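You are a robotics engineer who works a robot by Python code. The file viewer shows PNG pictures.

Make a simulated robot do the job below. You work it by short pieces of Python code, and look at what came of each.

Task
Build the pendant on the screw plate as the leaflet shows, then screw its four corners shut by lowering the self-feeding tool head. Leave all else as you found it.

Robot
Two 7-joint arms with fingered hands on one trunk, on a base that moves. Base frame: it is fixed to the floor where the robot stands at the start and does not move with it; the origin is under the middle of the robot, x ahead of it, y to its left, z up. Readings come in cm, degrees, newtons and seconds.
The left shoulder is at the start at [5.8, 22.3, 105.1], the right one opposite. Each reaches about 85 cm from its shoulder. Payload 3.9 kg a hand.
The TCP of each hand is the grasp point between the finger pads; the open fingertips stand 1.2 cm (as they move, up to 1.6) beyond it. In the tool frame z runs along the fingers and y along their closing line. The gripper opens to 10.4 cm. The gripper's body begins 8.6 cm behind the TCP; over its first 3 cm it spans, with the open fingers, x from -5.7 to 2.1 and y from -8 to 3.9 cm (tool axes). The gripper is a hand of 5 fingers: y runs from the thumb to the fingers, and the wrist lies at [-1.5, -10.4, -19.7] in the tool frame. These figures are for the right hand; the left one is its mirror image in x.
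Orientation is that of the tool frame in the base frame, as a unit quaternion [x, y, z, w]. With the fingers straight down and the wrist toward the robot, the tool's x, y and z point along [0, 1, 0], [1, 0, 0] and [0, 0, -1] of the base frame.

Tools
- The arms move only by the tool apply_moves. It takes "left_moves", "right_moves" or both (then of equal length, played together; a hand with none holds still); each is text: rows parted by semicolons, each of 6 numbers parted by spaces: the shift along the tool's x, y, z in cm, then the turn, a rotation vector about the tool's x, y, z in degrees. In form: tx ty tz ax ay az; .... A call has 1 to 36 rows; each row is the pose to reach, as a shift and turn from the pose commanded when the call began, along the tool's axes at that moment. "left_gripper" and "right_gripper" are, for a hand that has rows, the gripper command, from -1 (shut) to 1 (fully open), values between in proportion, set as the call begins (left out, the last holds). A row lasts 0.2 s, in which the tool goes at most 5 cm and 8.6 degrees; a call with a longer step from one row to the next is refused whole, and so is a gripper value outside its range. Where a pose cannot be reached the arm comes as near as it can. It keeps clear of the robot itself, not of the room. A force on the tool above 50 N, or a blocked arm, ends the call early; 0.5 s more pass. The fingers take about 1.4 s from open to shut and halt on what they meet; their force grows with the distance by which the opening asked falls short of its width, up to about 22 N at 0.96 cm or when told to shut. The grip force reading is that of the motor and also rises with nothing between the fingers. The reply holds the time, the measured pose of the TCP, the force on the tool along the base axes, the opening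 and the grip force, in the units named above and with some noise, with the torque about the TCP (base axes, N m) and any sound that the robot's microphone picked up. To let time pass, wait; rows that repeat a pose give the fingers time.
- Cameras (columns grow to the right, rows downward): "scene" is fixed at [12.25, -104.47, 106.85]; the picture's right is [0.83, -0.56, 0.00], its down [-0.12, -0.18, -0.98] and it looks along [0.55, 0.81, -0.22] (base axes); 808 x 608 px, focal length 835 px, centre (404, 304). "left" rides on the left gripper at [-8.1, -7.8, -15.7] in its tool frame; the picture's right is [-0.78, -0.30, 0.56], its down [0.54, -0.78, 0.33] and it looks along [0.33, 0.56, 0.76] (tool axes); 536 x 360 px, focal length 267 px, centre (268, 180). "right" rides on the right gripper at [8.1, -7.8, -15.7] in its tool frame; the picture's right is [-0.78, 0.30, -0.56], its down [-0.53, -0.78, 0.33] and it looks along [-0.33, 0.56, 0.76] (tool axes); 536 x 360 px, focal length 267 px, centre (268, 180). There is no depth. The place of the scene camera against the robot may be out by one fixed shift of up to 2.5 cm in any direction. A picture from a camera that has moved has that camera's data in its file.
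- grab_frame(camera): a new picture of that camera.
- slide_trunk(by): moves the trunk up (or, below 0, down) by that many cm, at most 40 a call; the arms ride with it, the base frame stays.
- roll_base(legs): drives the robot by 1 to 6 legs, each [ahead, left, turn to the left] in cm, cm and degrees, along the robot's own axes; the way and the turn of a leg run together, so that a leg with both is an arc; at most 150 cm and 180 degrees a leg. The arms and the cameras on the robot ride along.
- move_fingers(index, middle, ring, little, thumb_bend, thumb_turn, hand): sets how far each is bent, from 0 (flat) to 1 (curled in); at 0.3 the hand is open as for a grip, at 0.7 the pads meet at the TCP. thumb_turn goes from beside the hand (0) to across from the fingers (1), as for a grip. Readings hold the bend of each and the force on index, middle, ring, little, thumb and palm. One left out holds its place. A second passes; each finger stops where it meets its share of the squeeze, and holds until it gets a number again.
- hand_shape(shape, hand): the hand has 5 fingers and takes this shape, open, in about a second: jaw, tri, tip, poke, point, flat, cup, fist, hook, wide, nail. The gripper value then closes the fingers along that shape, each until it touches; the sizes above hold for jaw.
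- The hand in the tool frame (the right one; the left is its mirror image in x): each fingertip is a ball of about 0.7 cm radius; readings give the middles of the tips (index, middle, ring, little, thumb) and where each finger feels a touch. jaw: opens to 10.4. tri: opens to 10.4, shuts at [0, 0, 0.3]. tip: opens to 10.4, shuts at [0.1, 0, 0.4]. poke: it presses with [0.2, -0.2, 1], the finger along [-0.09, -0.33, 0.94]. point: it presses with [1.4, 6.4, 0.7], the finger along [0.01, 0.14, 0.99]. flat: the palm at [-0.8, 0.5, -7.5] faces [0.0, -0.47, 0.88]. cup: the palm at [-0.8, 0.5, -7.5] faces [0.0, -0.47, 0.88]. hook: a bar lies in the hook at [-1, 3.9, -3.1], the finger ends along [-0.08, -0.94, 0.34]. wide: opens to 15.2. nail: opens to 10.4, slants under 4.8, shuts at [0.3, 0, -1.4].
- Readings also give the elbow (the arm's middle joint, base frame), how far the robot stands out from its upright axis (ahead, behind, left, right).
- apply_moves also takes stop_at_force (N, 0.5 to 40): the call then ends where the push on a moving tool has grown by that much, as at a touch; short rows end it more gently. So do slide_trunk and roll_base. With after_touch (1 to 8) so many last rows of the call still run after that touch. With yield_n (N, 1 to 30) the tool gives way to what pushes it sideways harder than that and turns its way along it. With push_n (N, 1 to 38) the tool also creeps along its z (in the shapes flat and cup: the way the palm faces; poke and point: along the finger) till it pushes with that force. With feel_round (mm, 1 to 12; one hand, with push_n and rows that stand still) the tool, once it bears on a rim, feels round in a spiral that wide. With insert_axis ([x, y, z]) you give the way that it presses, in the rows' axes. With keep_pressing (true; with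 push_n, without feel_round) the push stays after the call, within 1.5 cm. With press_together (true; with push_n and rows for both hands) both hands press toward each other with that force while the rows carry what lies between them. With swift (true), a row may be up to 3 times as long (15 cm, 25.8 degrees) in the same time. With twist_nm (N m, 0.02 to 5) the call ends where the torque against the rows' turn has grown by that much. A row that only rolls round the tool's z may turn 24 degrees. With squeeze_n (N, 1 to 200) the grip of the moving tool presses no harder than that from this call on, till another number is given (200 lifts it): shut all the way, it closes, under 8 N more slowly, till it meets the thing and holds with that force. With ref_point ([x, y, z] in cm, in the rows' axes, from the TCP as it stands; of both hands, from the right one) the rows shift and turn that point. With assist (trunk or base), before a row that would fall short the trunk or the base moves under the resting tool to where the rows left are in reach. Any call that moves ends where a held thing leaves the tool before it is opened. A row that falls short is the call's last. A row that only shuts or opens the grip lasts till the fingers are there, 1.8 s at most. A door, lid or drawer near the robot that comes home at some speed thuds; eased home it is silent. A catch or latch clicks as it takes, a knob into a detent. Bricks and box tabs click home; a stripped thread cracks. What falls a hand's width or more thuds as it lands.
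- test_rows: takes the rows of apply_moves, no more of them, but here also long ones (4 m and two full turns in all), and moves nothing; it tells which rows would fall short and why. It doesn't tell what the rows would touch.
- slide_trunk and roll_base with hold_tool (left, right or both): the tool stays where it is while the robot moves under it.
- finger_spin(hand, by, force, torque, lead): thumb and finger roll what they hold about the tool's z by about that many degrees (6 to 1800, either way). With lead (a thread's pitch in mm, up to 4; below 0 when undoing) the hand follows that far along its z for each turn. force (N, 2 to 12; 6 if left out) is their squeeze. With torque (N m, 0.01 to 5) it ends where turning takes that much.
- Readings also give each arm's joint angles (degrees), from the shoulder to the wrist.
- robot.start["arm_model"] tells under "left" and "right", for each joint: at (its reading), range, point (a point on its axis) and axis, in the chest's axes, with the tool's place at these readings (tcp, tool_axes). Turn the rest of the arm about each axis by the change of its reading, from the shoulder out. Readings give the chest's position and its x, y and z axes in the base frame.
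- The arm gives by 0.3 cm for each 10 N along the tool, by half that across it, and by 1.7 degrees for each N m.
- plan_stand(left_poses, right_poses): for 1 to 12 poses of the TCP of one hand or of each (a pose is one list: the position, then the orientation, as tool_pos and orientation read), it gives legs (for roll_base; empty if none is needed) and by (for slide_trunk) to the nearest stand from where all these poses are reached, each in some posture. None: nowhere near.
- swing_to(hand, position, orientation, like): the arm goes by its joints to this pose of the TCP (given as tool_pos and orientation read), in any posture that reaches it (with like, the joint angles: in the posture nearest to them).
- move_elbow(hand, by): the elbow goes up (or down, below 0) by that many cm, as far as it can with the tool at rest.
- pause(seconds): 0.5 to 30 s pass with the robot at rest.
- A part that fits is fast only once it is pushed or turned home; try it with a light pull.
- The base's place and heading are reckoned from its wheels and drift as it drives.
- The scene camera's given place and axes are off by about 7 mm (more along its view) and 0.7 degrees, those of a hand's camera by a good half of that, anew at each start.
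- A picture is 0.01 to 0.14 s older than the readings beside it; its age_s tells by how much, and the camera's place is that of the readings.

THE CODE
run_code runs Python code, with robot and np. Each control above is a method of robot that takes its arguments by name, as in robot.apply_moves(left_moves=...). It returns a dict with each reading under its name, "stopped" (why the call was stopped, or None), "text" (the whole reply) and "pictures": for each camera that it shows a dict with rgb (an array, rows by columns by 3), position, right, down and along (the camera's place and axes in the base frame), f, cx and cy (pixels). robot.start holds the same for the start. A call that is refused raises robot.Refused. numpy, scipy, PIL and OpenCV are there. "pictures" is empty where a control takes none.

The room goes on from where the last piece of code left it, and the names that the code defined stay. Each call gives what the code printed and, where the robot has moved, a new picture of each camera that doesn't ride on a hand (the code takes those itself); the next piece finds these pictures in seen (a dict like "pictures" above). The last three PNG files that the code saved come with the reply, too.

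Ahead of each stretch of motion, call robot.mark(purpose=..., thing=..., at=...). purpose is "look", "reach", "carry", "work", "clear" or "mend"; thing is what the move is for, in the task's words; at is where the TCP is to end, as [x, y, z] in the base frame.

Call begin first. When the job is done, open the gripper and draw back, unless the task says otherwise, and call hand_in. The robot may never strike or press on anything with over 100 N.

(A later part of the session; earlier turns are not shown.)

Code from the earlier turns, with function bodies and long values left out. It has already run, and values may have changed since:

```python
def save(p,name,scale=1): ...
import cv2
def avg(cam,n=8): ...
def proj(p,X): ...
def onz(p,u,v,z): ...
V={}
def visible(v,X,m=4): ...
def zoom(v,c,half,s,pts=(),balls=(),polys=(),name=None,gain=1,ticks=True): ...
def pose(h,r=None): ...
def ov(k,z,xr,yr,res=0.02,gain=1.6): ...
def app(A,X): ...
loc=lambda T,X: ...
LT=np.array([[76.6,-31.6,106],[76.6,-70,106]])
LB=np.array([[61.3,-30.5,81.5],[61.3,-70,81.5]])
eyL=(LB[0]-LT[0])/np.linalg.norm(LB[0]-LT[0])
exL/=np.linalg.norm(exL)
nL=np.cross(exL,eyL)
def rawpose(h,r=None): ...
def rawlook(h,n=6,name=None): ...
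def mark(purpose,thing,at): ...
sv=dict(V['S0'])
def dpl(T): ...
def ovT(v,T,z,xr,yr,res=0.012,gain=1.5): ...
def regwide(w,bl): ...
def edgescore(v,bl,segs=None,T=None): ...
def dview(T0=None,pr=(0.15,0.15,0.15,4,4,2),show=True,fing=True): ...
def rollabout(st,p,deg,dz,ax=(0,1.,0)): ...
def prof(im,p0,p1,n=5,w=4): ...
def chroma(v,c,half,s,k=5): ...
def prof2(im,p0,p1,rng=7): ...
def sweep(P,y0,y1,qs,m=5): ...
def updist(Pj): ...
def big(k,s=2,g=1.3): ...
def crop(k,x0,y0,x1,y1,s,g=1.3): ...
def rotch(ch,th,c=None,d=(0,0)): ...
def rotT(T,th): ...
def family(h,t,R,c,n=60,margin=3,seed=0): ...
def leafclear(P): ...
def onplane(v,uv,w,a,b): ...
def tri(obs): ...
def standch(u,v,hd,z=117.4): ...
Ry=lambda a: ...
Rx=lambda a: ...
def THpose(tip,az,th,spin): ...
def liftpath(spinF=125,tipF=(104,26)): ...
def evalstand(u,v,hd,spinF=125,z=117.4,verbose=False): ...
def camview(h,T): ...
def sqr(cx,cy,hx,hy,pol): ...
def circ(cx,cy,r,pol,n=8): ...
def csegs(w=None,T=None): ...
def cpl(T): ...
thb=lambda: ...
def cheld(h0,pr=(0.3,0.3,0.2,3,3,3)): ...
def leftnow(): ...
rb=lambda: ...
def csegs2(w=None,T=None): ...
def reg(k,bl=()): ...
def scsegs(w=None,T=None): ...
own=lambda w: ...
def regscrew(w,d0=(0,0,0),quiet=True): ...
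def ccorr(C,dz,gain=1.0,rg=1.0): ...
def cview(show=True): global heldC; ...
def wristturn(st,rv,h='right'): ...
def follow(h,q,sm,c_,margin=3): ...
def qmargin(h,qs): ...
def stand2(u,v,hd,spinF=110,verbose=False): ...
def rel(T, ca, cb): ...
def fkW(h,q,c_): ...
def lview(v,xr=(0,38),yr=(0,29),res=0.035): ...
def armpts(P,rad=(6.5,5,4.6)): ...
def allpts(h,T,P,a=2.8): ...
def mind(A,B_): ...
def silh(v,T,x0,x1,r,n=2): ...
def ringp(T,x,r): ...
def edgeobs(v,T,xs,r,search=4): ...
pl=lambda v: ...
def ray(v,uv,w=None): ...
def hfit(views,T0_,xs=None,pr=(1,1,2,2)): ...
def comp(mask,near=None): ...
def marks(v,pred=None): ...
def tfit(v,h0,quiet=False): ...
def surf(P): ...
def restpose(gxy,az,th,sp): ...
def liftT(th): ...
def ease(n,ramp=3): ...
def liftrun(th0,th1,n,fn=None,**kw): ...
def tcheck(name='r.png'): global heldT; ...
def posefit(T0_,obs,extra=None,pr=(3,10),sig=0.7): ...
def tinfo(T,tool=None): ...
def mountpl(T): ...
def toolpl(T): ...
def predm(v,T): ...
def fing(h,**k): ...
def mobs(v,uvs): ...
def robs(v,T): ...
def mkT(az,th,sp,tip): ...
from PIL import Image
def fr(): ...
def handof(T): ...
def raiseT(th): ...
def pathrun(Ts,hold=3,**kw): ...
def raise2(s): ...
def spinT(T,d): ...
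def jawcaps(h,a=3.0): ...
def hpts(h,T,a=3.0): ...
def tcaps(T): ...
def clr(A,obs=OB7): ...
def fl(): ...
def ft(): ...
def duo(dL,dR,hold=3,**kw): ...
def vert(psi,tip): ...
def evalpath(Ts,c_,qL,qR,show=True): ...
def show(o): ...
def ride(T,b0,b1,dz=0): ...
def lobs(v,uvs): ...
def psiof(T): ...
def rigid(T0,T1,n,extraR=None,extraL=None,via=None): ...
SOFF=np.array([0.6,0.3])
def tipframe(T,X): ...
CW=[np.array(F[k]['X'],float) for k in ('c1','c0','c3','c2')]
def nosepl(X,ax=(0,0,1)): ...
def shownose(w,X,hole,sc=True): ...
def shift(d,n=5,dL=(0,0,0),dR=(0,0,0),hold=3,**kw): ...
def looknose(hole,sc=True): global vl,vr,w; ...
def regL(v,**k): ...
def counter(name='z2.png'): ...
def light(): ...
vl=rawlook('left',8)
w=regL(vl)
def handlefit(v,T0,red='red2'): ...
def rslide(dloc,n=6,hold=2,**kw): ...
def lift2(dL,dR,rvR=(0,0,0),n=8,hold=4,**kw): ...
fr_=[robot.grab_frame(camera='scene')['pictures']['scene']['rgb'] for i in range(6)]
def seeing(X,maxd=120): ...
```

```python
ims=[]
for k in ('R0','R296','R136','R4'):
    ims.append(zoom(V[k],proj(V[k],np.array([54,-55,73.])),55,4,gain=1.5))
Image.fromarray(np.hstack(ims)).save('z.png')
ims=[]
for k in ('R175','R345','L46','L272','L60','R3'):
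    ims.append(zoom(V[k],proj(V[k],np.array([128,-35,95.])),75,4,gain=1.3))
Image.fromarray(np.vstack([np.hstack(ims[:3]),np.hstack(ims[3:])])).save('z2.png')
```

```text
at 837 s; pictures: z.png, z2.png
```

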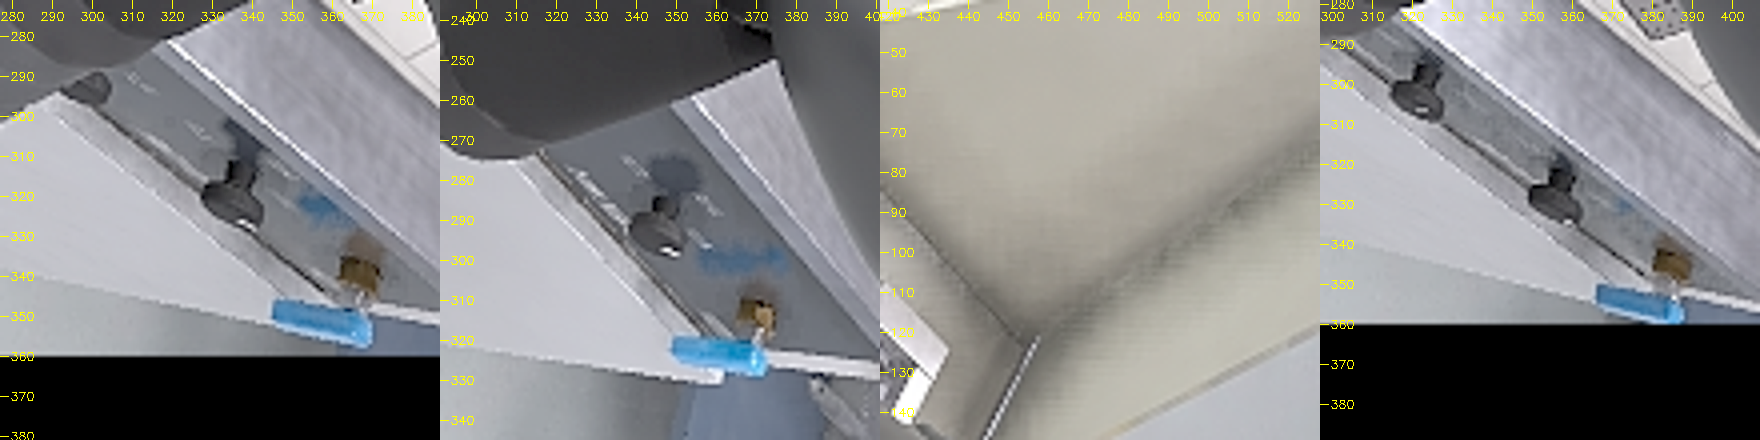

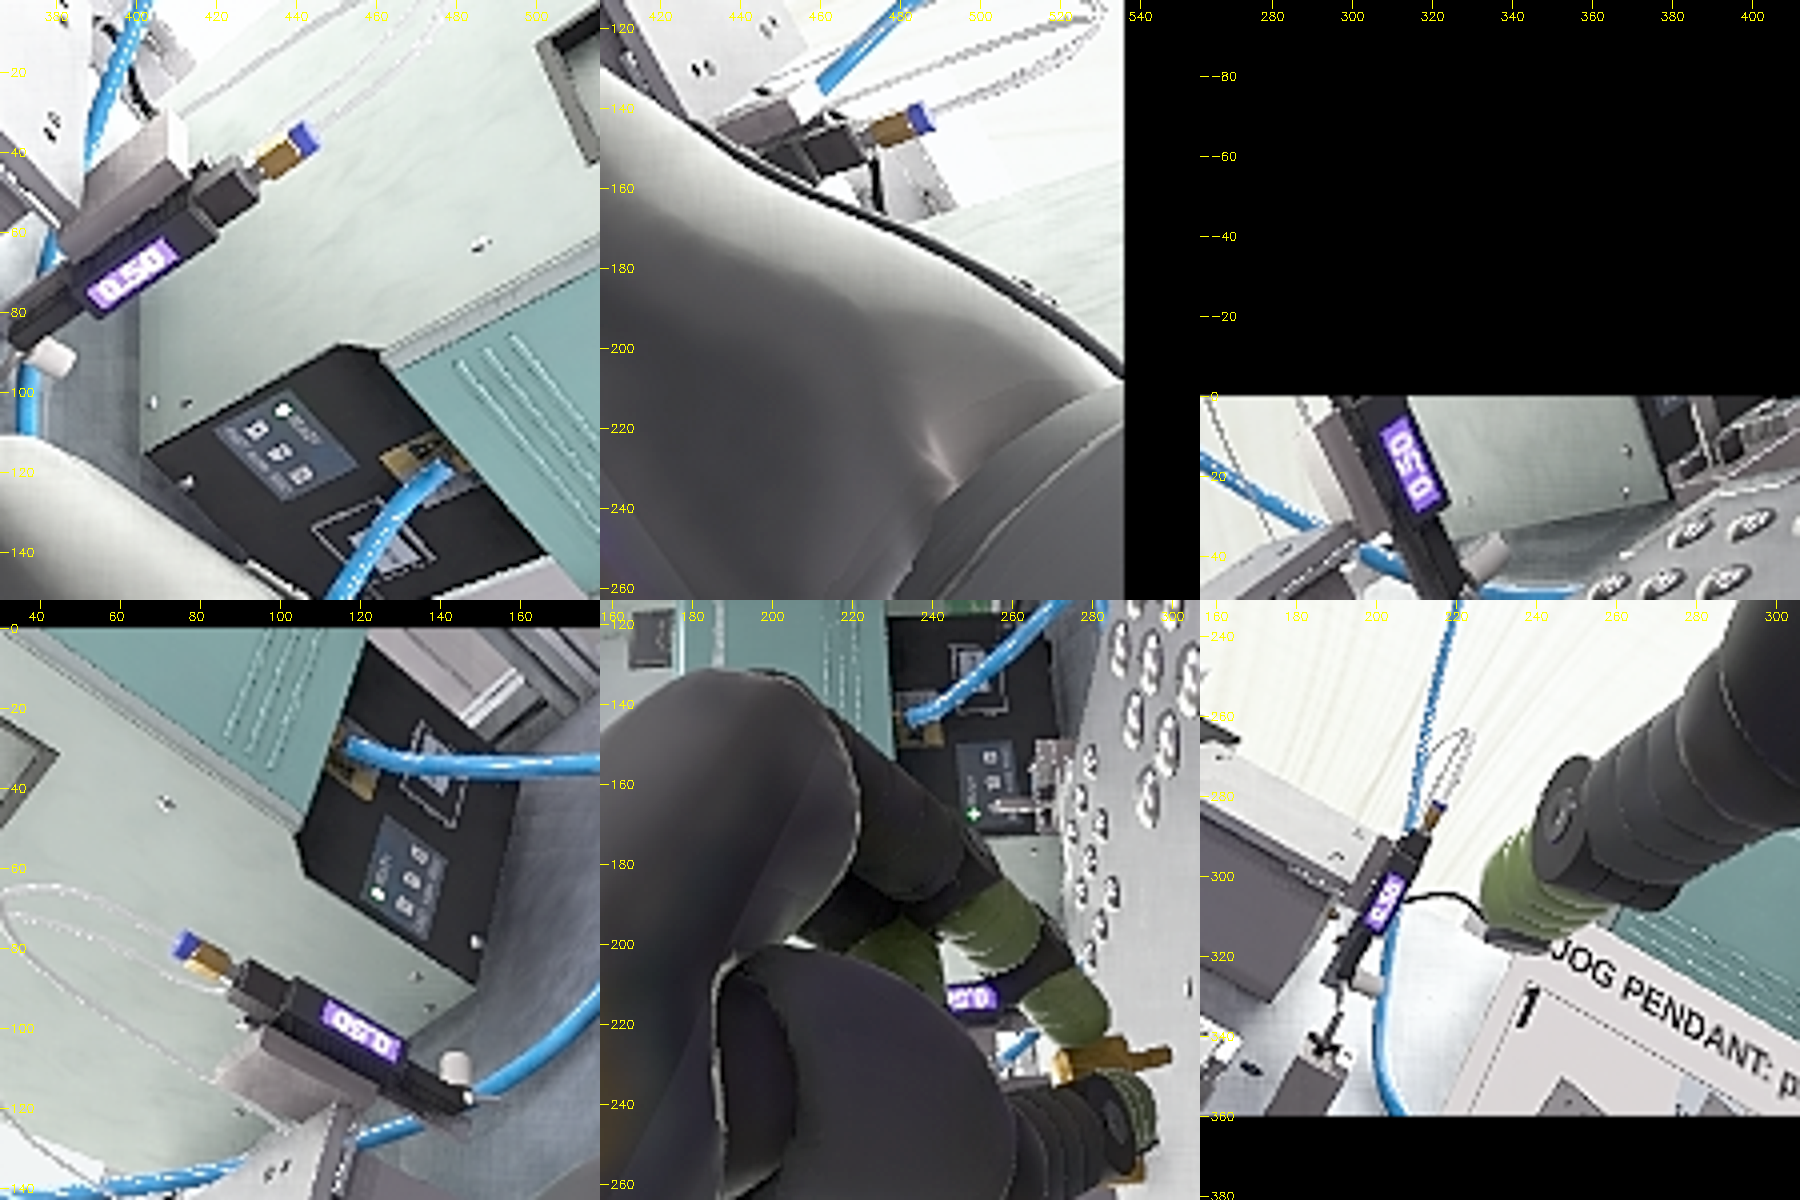

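```python
r=shift([0,0,-0.45],3,dL=[-0.15,0.05,0],hold=20);o=ft();print(light())
sv['rgb']=avg('scene',6)['rgb']
Image.fromarray(np.hstack([crop(sv,400,90,480,180,8),crop(sv,290,410,345,500,8,g=1)])).save('z2.png')
```

```text
L [ 65.28  -2.71 107.25] F [-7.6  2.2 -5.2] T [ 0.12  0.13 -0.08] ff [13.9, 15.3, 1.4, 0.0, 20.0, 0.0] q [  56   28  -77  126   12  -83 -113] elb [ 41.  31. 111.]
R [ 79.93  -2.53 135.61] F [2.1 0.  4.3] T [-0.17 -0.41  0.12] ff [4.0, 5.3, 6.2, 13.4, 5.3, 5.9] q [ 59  15 -30  99  25 -51 106] elb [ 50. -35. 112.]
  sum F [-5.5  2.3 -0.9] t 841.2 L tips y [2.7, 2.78, 2.89, 1.82, -1.84] L touch [[-0.73, 2.29, 0.54], [1.26, 2.39, 0.76], [2.81, 2.3, -0.02], None, [0.0, -1.32, 0.14]]
[162. 240. 231.]
at 841 s; pictures: scene, z2.png
```

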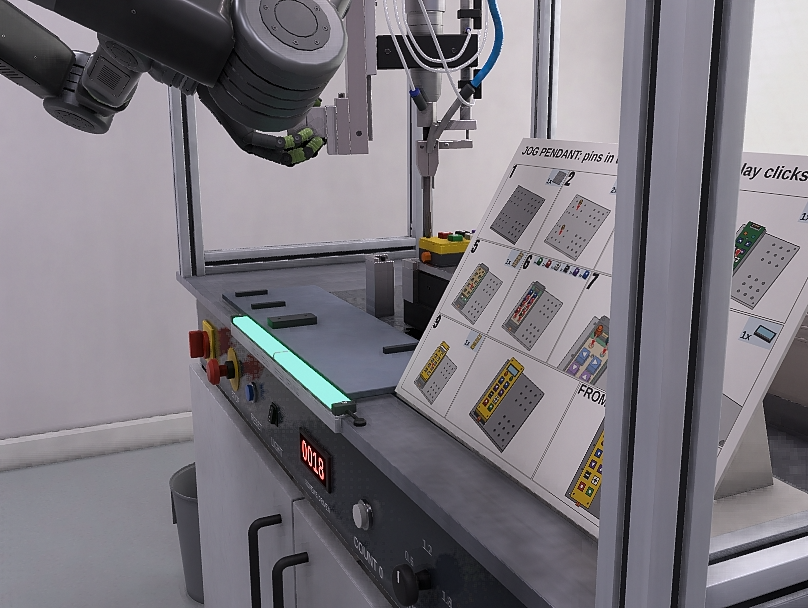

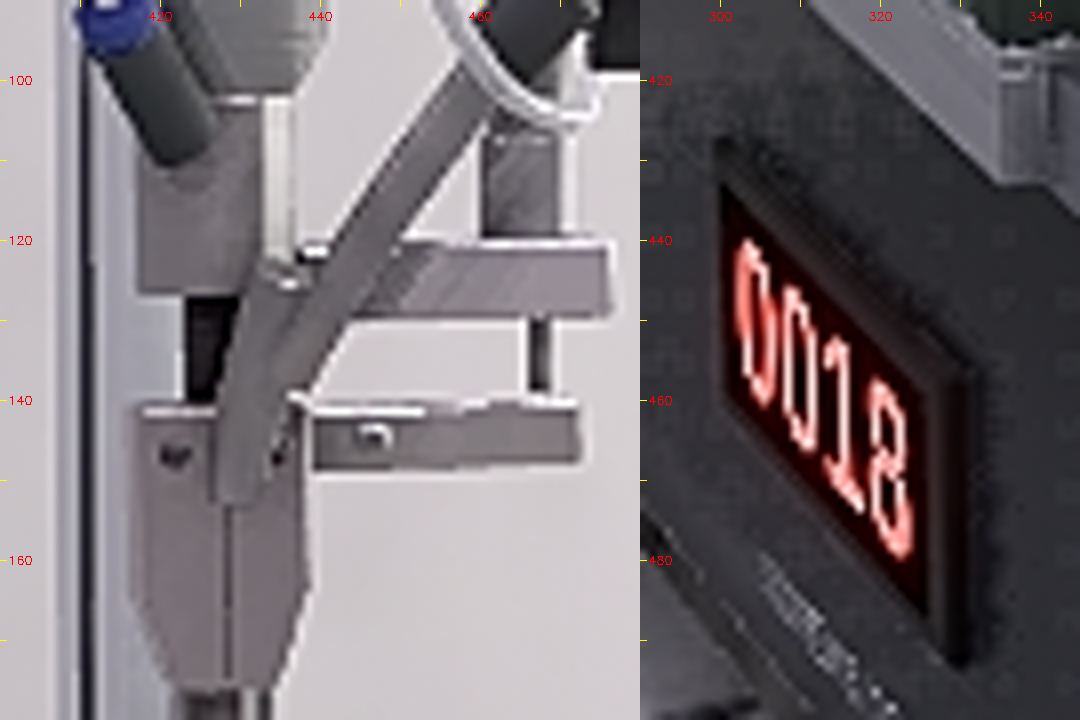

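```python
def hop(dxy,up,n=14,top=0.0,dL=(0,0,0),dR=(0,0,0),hold=3,nup=7):
    """lift straight by `up`, then across by dxy (rounded corner)"""
    a0,b0=pose('left'),pose('right');N=nup+n-2;e1=np.r_[ease(nup),np.ones(N-nup)];e2=np.r_[np.zeros(N-n),ease(n)]
    D=[np.array([dxy[0]*s2,dxy[1]*s2,up*s1+top*np.sin(np.pi*s2)**2]) for s1,s2 in zip(e1,e2)]
    return duo([(a0[0]+d+np.array(dL)*s,a0[1]) for d,s in zip(D,e1)],[(b0[0]+d+np.array(dR)*s,b0[1]) for d,s in zip(D,e1)],hold=hold)
mark('carry','tool head',pose('right')[0]+[0,-4.6,3.6])
r=hop((0.0,-4.6),3.6,n=9,dL=[0.15,-0.05,0],nup=9);o=ft();print(light())
X5=looknose(CW[1])
Image.fromarray(np.hstack([zoom(w,proj(w,CW[0]),18,25),crop(sv,290,390,345,503,8,g=1)[:900]])).save('z2.png')
```

```text
L [ 65.47  -7.48 110.  ] F [ -5.9   2.2 -20.6] T [ 0.3   0.24 -0.02] ff [17.8, 19.1, 3.4, 0.0, 14.6, 0.0] q [  61   18  -77  123   16  -91 -112] elb [ 45.  26. 112.]
R [ 80.65  -7.38 138.  ] F [  6.4  -1.9 -13.6] T [ 0.71 -0.79  0.36] ff [3.8, 6.4, 6.0, 14.2, 3.4, 7.7] q [ 61  21 -27 101  34 -52 103] elb [ 50. -38. 114.]
  sum F [  0.5   0.4 -34.2] t 845.1 L tips y [3.01, 3.04, 3.11, 1.82, -1.51] L touch [[-0.66, 2.59, 0.48], [1.19, 2.7, 0.67], [2.76, 2.53, 0.02], None, [0.07, -1.0, 0.06]]
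[186. 111. 249.]
pre (4, (0, 0)) reg [-0.05  0.01  0.01  0.    0.02 -0.16] [('pa', 0.1), ('pe', 0.1), ('pf', 0.1), ('pc', 0.1), ('w1', 0.1), ('w2', 0.2), ('c1', 0.1), ('c2', 0.0), ('c3', 0.2)]
pred tip - hole [ 0.03 -0.06  0.93] px [282.  149.8] hole px [280.  145.2]
at 845 s; pictures: scene, z.png, z2.png
```

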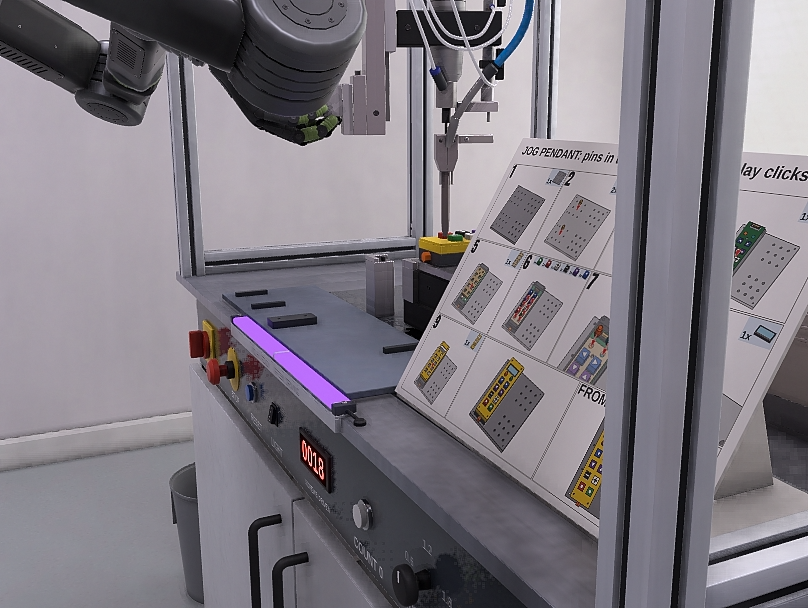

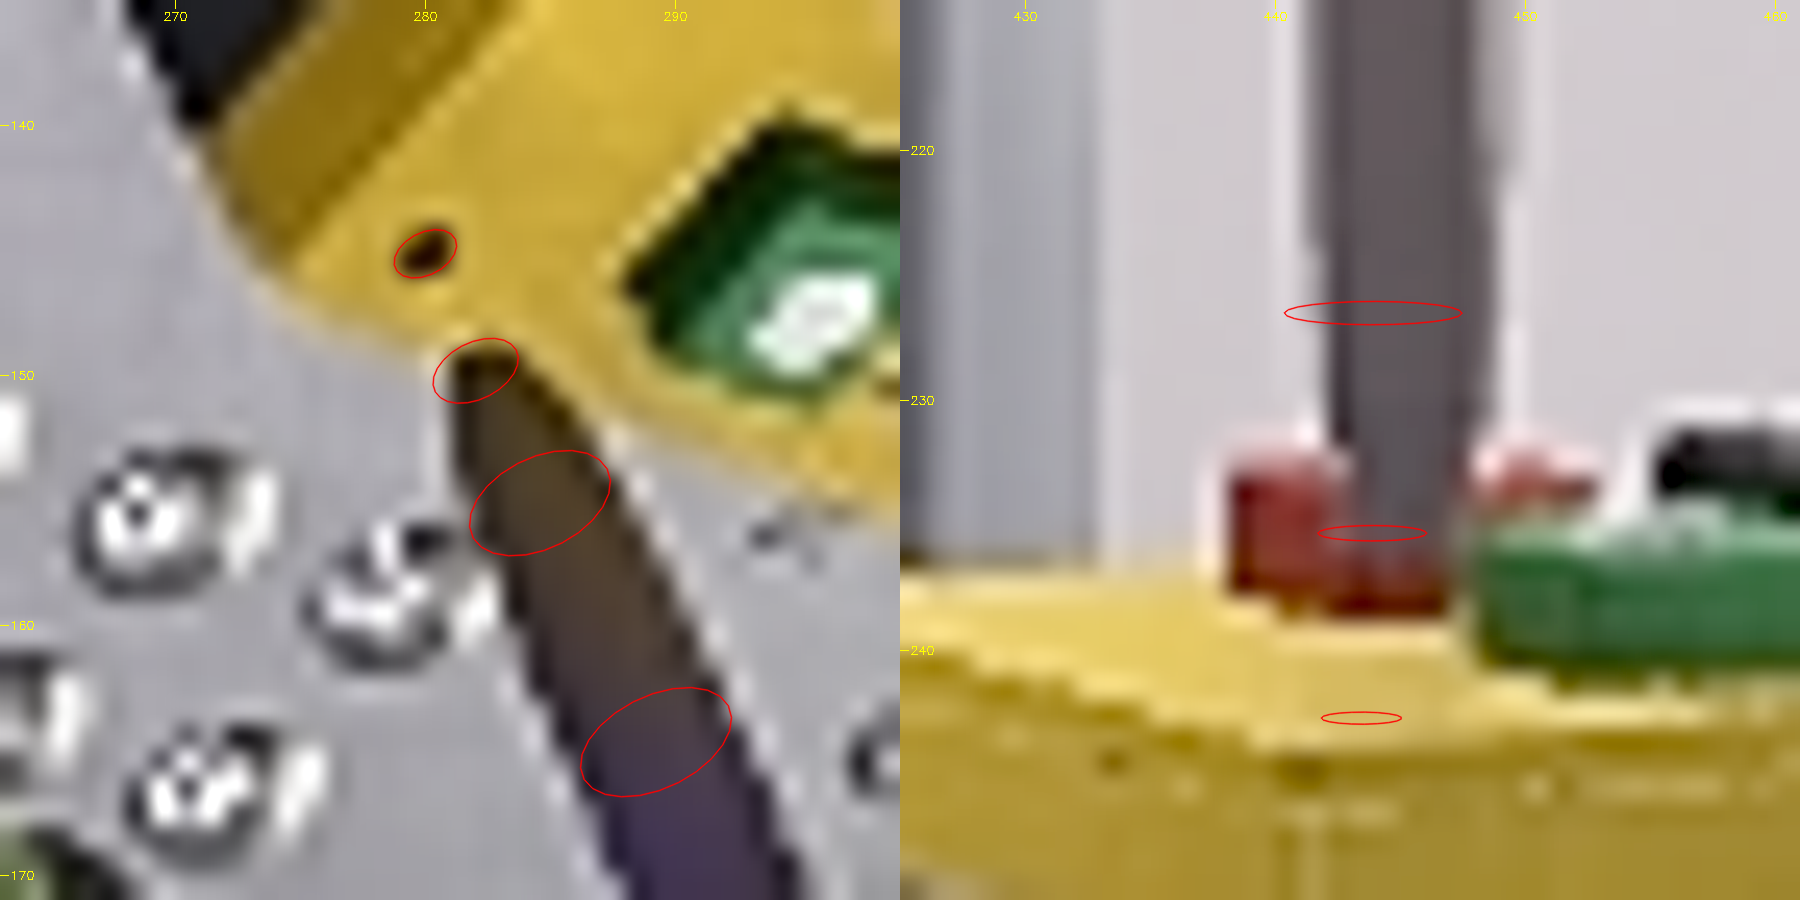

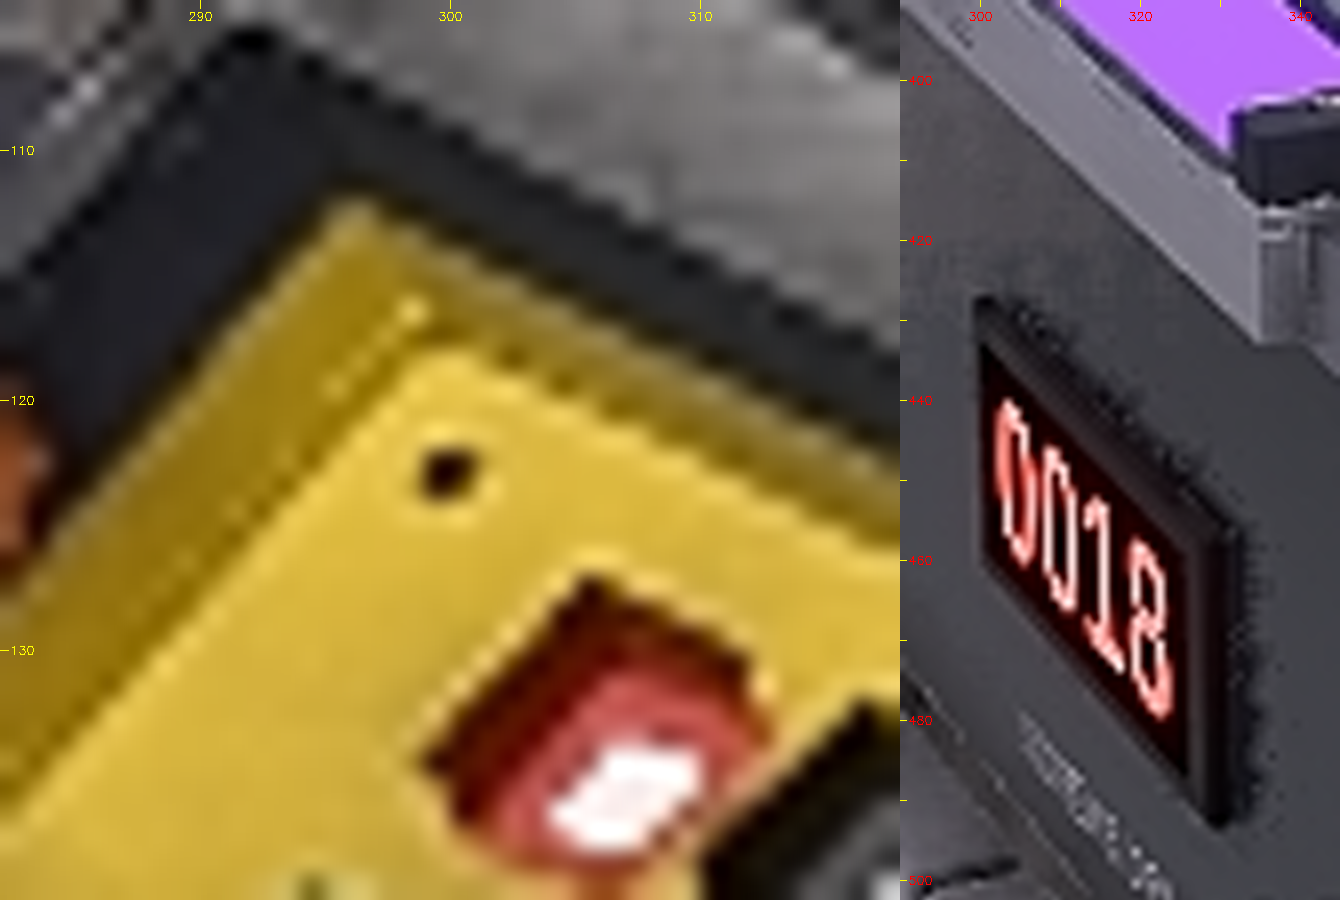

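```python
def planeview(v,u0,vr_,zr,res=0.03,gain=1.5):
    ys=np.arange(vr_[1],vr_[0],-res);zs=np.arange(zr[1],zr[0],-res);Y,Z=np.meshgrid(ys,zs)
    uv=proj(v,np.stack([np.full_like(Y,u0),Y,Z],-1)).astype(np.float32)-0.5
    im=cv2.remap(v['rgb'],uv[...,0],uv[...,1],cv2.INTER_CUBIC);return (255*(im/255.)**(1/gain)).astype(np.uint8)
res=[]
for k,v in V.items():
    if v['h']=='scene': continue
    vv=dict(v);vv['nomask']=False
    try:
        X=np.array([58,-45,73.])
        if visible(vv,X,4):
            d=X-v['position'];res.append((round(float(d[0]/np.linalg.norm(d)**2*267),2),k,np.round(v['position']).tolist()))
    except: pass
print(sorted(res)[::-1][:12])
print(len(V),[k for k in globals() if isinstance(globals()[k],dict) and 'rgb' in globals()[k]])
Image.fromarray(np.vstack([planeview(V[k],57.5,(-68,-20),(66,80)) for k in ('R0','R296','R4')])).save('z.png')
```

```text
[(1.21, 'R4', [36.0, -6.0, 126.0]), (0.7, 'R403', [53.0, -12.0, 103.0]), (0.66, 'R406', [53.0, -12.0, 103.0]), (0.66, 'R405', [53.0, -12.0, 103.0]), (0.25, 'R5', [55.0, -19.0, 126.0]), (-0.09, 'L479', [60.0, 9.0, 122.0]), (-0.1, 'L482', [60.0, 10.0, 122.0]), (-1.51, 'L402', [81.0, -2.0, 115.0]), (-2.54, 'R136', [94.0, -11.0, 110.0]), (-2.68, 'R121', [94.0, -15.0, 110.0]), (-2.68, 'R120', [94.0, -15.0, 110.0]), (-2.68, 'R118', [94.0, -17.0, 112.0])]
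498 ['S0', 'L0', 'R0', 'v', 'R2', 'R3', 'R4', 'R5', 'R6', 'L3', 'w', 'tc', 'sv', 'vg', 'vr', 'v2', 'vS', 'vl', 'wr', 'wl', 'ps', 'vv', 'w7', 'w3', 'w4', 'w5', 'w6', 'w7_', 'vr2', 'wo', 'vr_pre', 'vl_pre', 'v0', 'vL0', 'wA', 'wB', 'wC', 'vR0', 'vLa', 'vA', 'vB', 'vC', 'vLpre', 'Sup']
at 845 s; pictures: z.png
```

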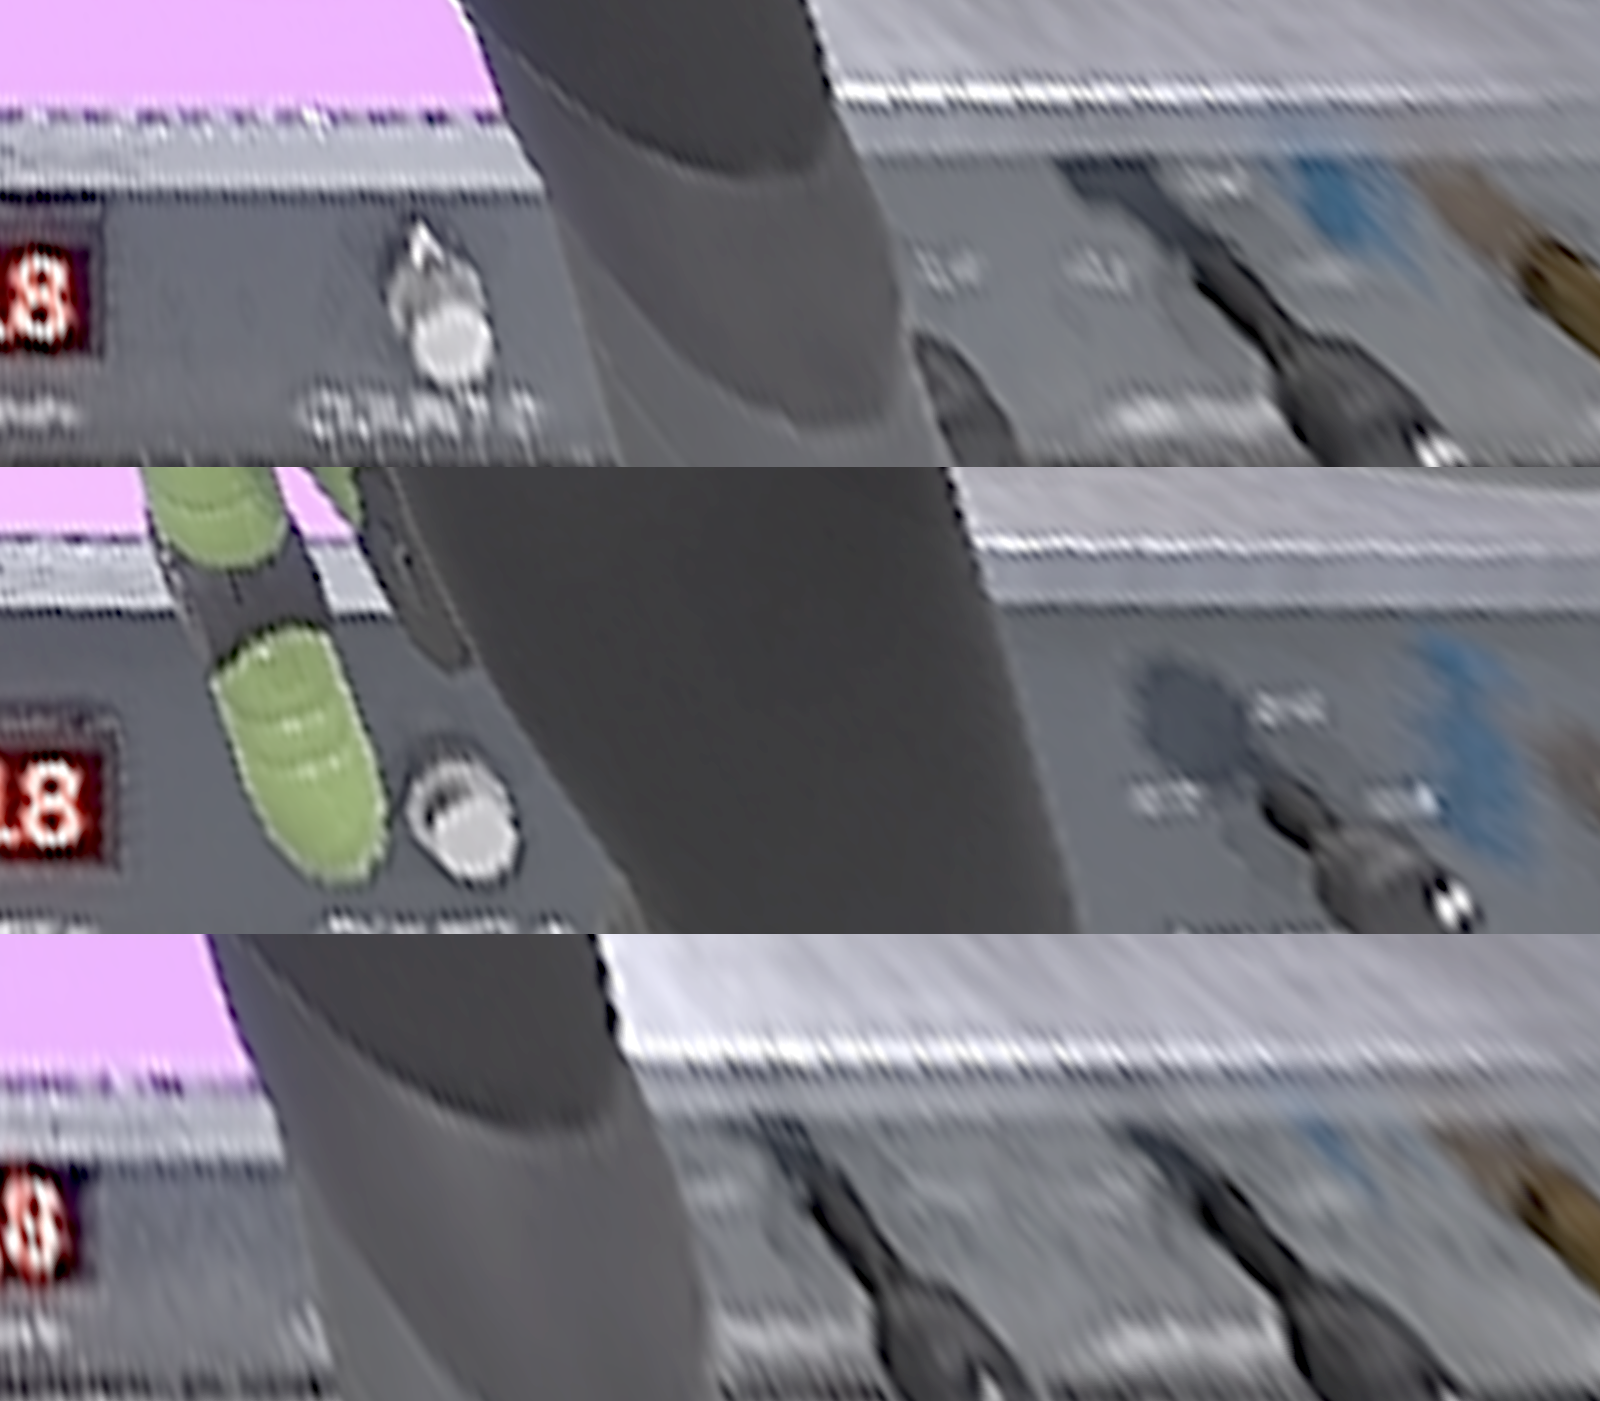

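```python
ks=[k for k in V if int(''.join(c for c in k if c.isdigit()) or 999)<100 and V[k]['h']!='scene']
res=[]
for k in ks:
    v=V[k];vv=dict(v);vv['nomask']=False
    n=sum(visible(vv,np.array([u_,v_,89.02]),4) for u_ in (78,86,95) for v_ in (-6,-14,-22));d=np.array([86,-14,89])-v['position']
    res.append((n,round(float(-d[2]/np.linalg.norm(d)**2*267),1),k))
print(sorted(res)[::-1][:14])
k=sorted(res)[::-1][0][2]
im=ov(k,89.02,(75,98),(-25,-3),res=0.022)
for c in CW:
    cv2.circle(im,(int((-3-c[1])/0.022),int((98-c[0])/0.022)),12,(0,255,0),1)
Image.fromarray(im).save('z.png')
print(LT,LB,exL,eyL)
```

```text
[(9, 5.9, 'L54'), (9, 4.8, 'R82'), (9, 4.8, 'R80'), (9, 4.8, 'R78'), (9, 4.8, 'R76'), (9, 4.8, 'R74'), (9, 4.8, 'R71'), (9, 4.8, 'R68'), (9, 4.8, 'R6'), (9, 4.8, 'R45'), (9, 4.8, 'R41'), (9, 4.8, 'R37'), (9, 4.8, 'R23'), (9, 4.1, 'R5')]
[[ 76.6 -31.6 106. ]
 [ 76.6 -70.  106. ]] [[ 61.3 -30.5  81.5]
 [ 61.3 -70.   81.5]] [-0.02 -1.   -0.03] [-0.53  0.04 -0.85]
at 845 s; pictures: z.png
```

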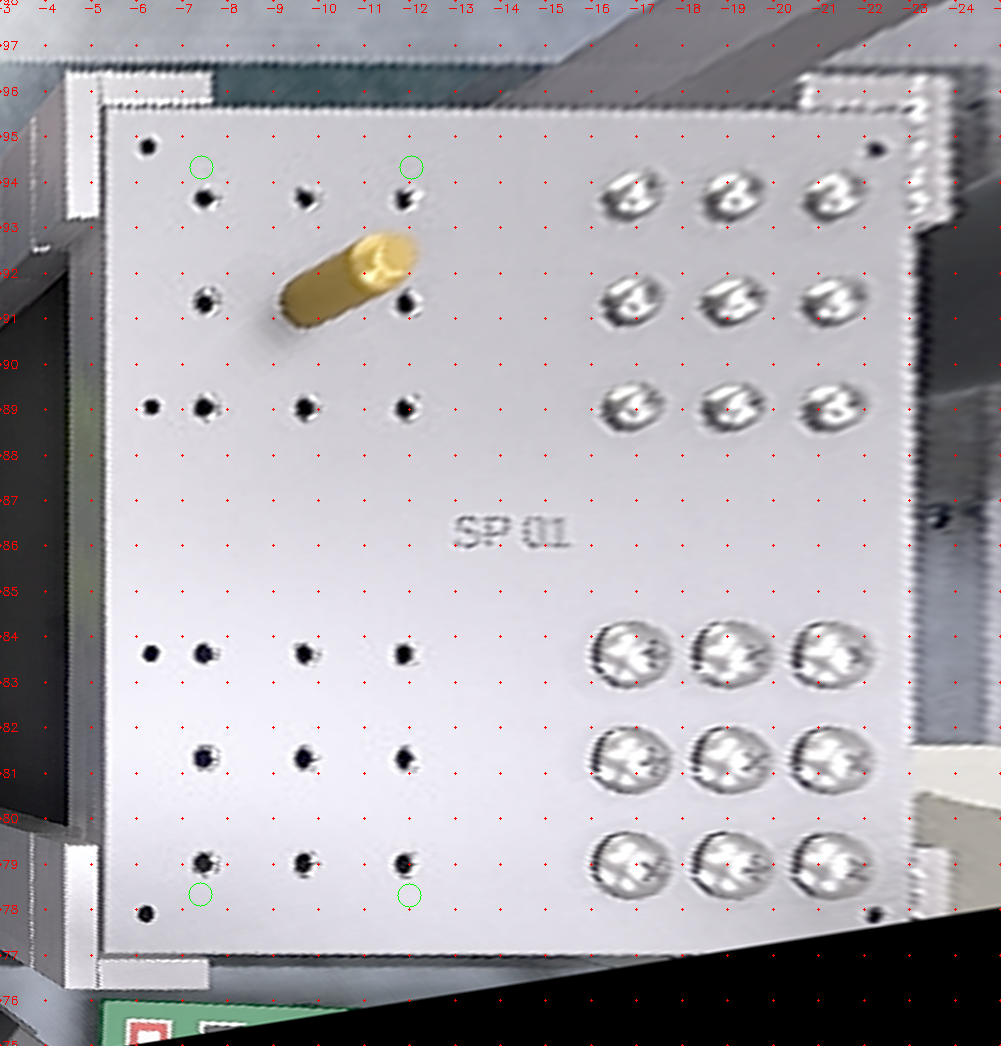

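```python
def leafview(v,xr=(0,40),yr=(0,29.5),res=0.025):
    xs=np.arange(*xr,res);ys=np.arange(*yr,res);X,Y=np.meshgrid(xs,ys)
    P=LT[0]+X[...,None]*exL+Y[...,None]*eyL;uv=proj(v,P).astype(np.float32)-0.5
    return cv2.remap(v['rgb'],uv[...,0],uv[...,1],cv2.INTER_CUBIC)
res=[]
for k,v in V.items():
    if v['h']=='scene': continue
    vv=dict(v);vv['nomask']=False
    try:
        P=[LT[0]+a*exL+b*eyL for a in (3,12,20,28,36) for b in (2,10,18,26)]
        n=sum(visible(vv,p,2) for p in P);d=v['position']-(LT[0]+19*exL+14*eyL)
        res.append((n,round(float(abs(d@nL)/np.linalg.norm(d)**2*267),1),k))
    except: pass
print(sorted(res)[::-1][:14])
sv['rgb']=avg('scene',12)['rgb']
Image.fromarray(leafview(sv)).save('z.png')
Image.fromarray(leafview(V[sorted(res)[::-1][0][2]])).save('z2.png')
```

```text
[(15, 7.7, 'R2'), (13, 1.3, 'R138'), (11, 4.7, 'R1'), (11, 1.4, 'R139'), (9, 3.1, 'R82'), (9, 3.1, 'R80'), (9, 3.1, 'R78'), (9, 3.1, 'R76'), (9, 3.1, 'R74'), (9, 3.1, 'R71'), (9, 3.1, 'R68'), (9, 3.1, 'R6'), (9, 3.1, 'R45'), (9, 3.1, 'R41')]
at 845 s; pictures: z.png, z2.png
```

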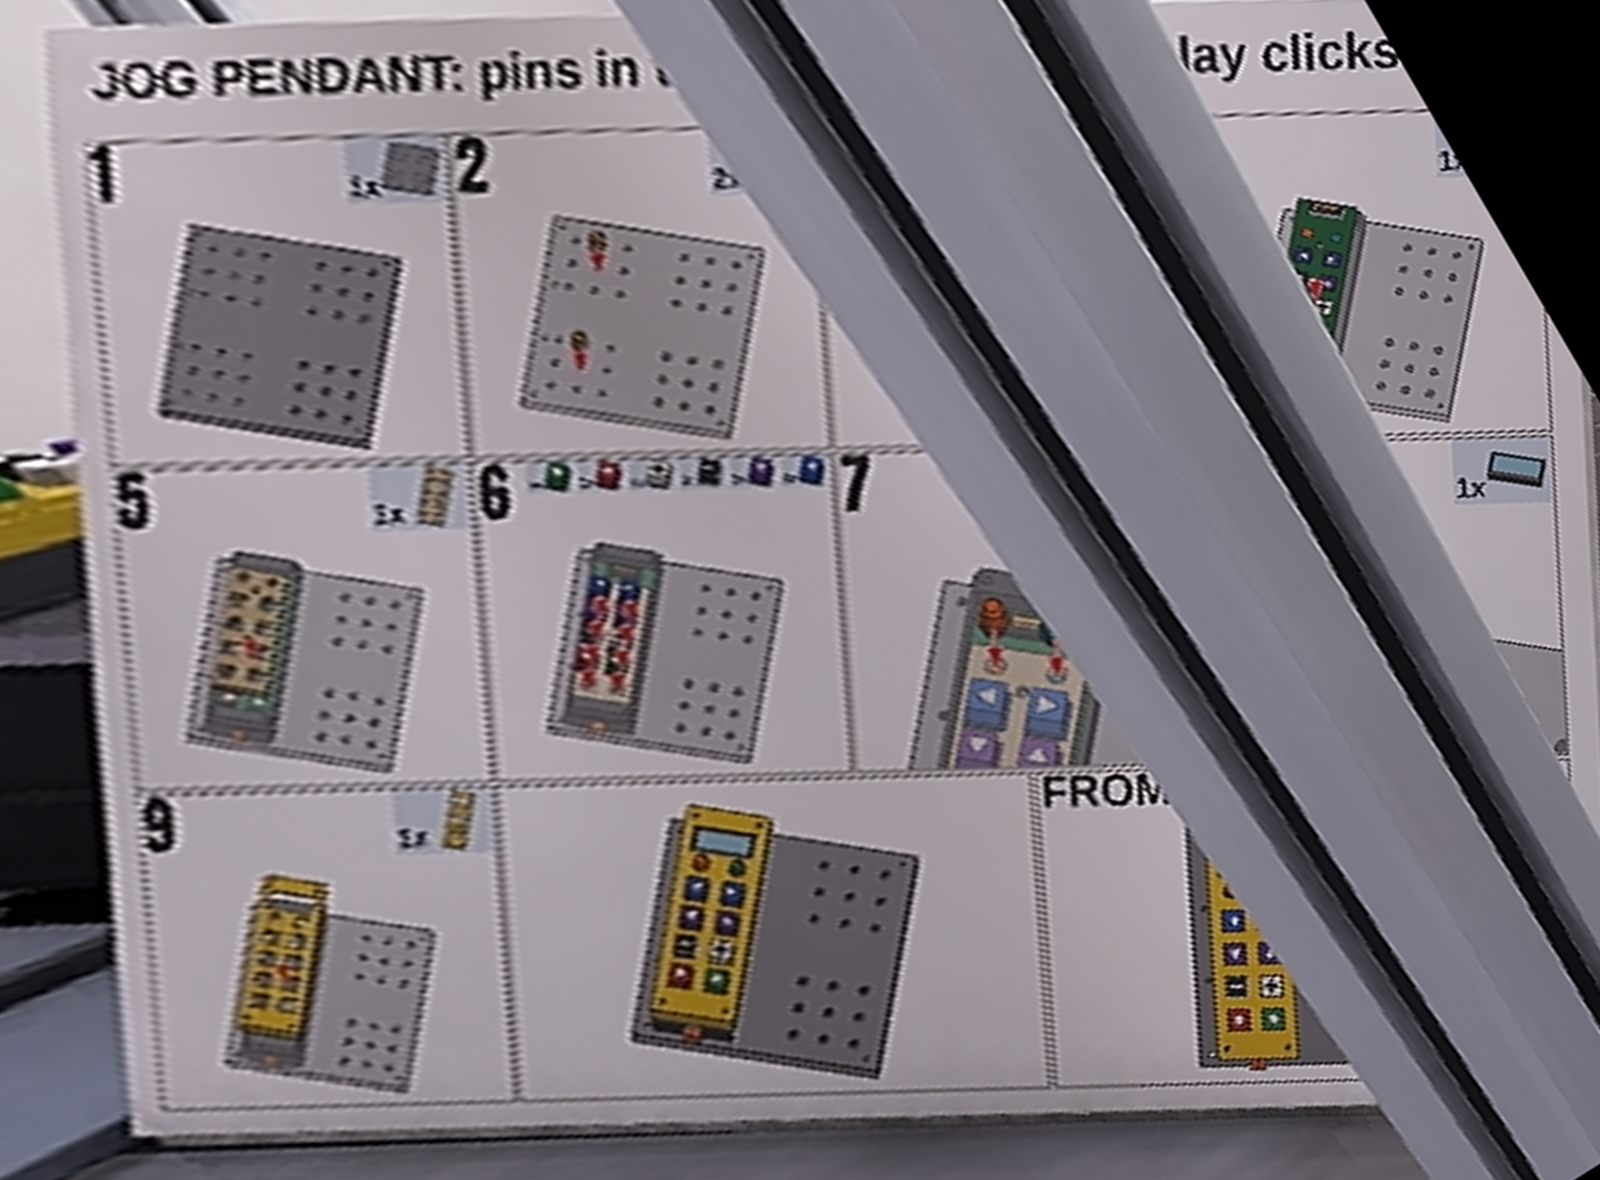

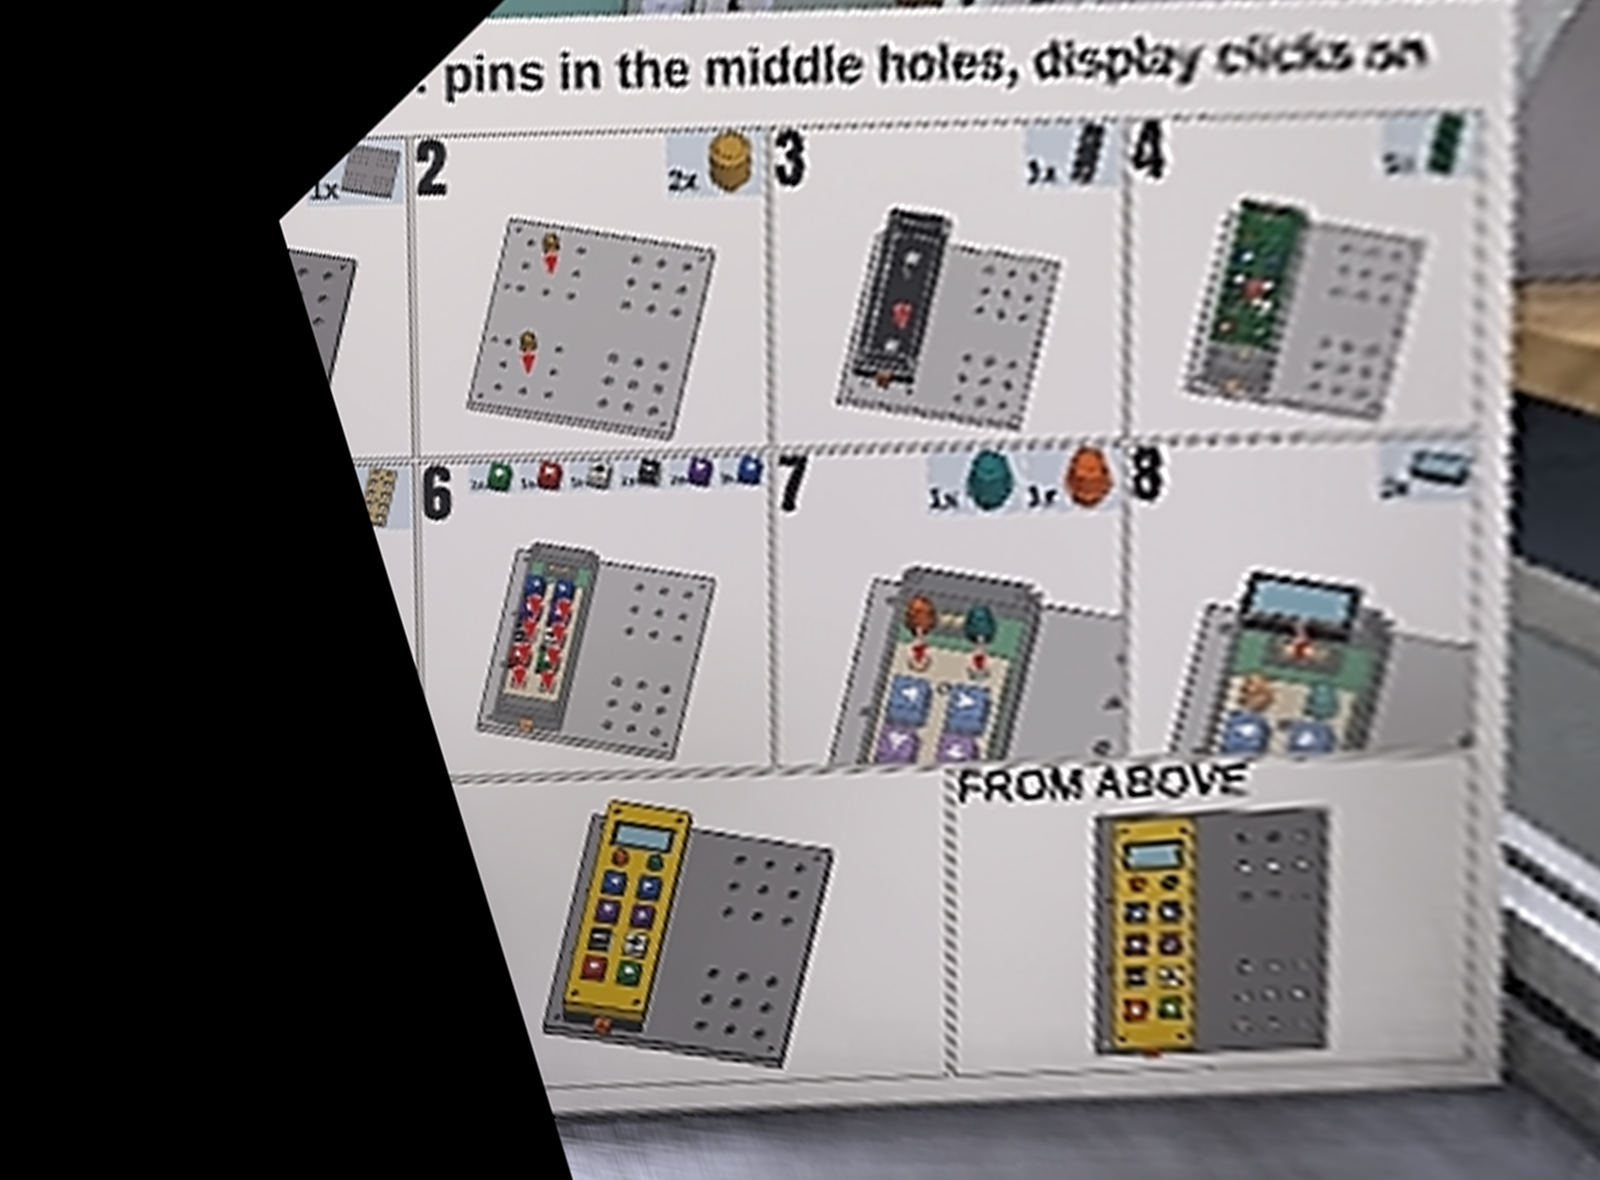

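```python
X5,e=tri([(w,np.array([282.7,150.3])),(sv,np.array([445.2,237.3])-SOFF)]);print(X5-CW[1],e)
tipL=loc(w['tool'],X5)
shownose(w,X5,CW[1])
vr=rawlook('right',6,'r.png')
def tilt(X):
    g=app(rawpose('right'),[0,-0.15,-5.8]);a=g-X;return np.round(np.degrees(np.arctan2(a[:2],a[2])),2),a
print(tilt(X5))
Image.fromarray(zoom(sv,(440,120),120,4,polys=[np.array([X5,X5+[0,0,32]])])).save('z2.png')
```

```text
[ 0.23 -0.14  0.75] [-0.5 -0.7  0.4 -0.5]
(array([ 0.12, -0.85]), array([ 0.1 , -0.67, 45.26]))
at 845 s; pictures: z.png, r.png, z2.png
```

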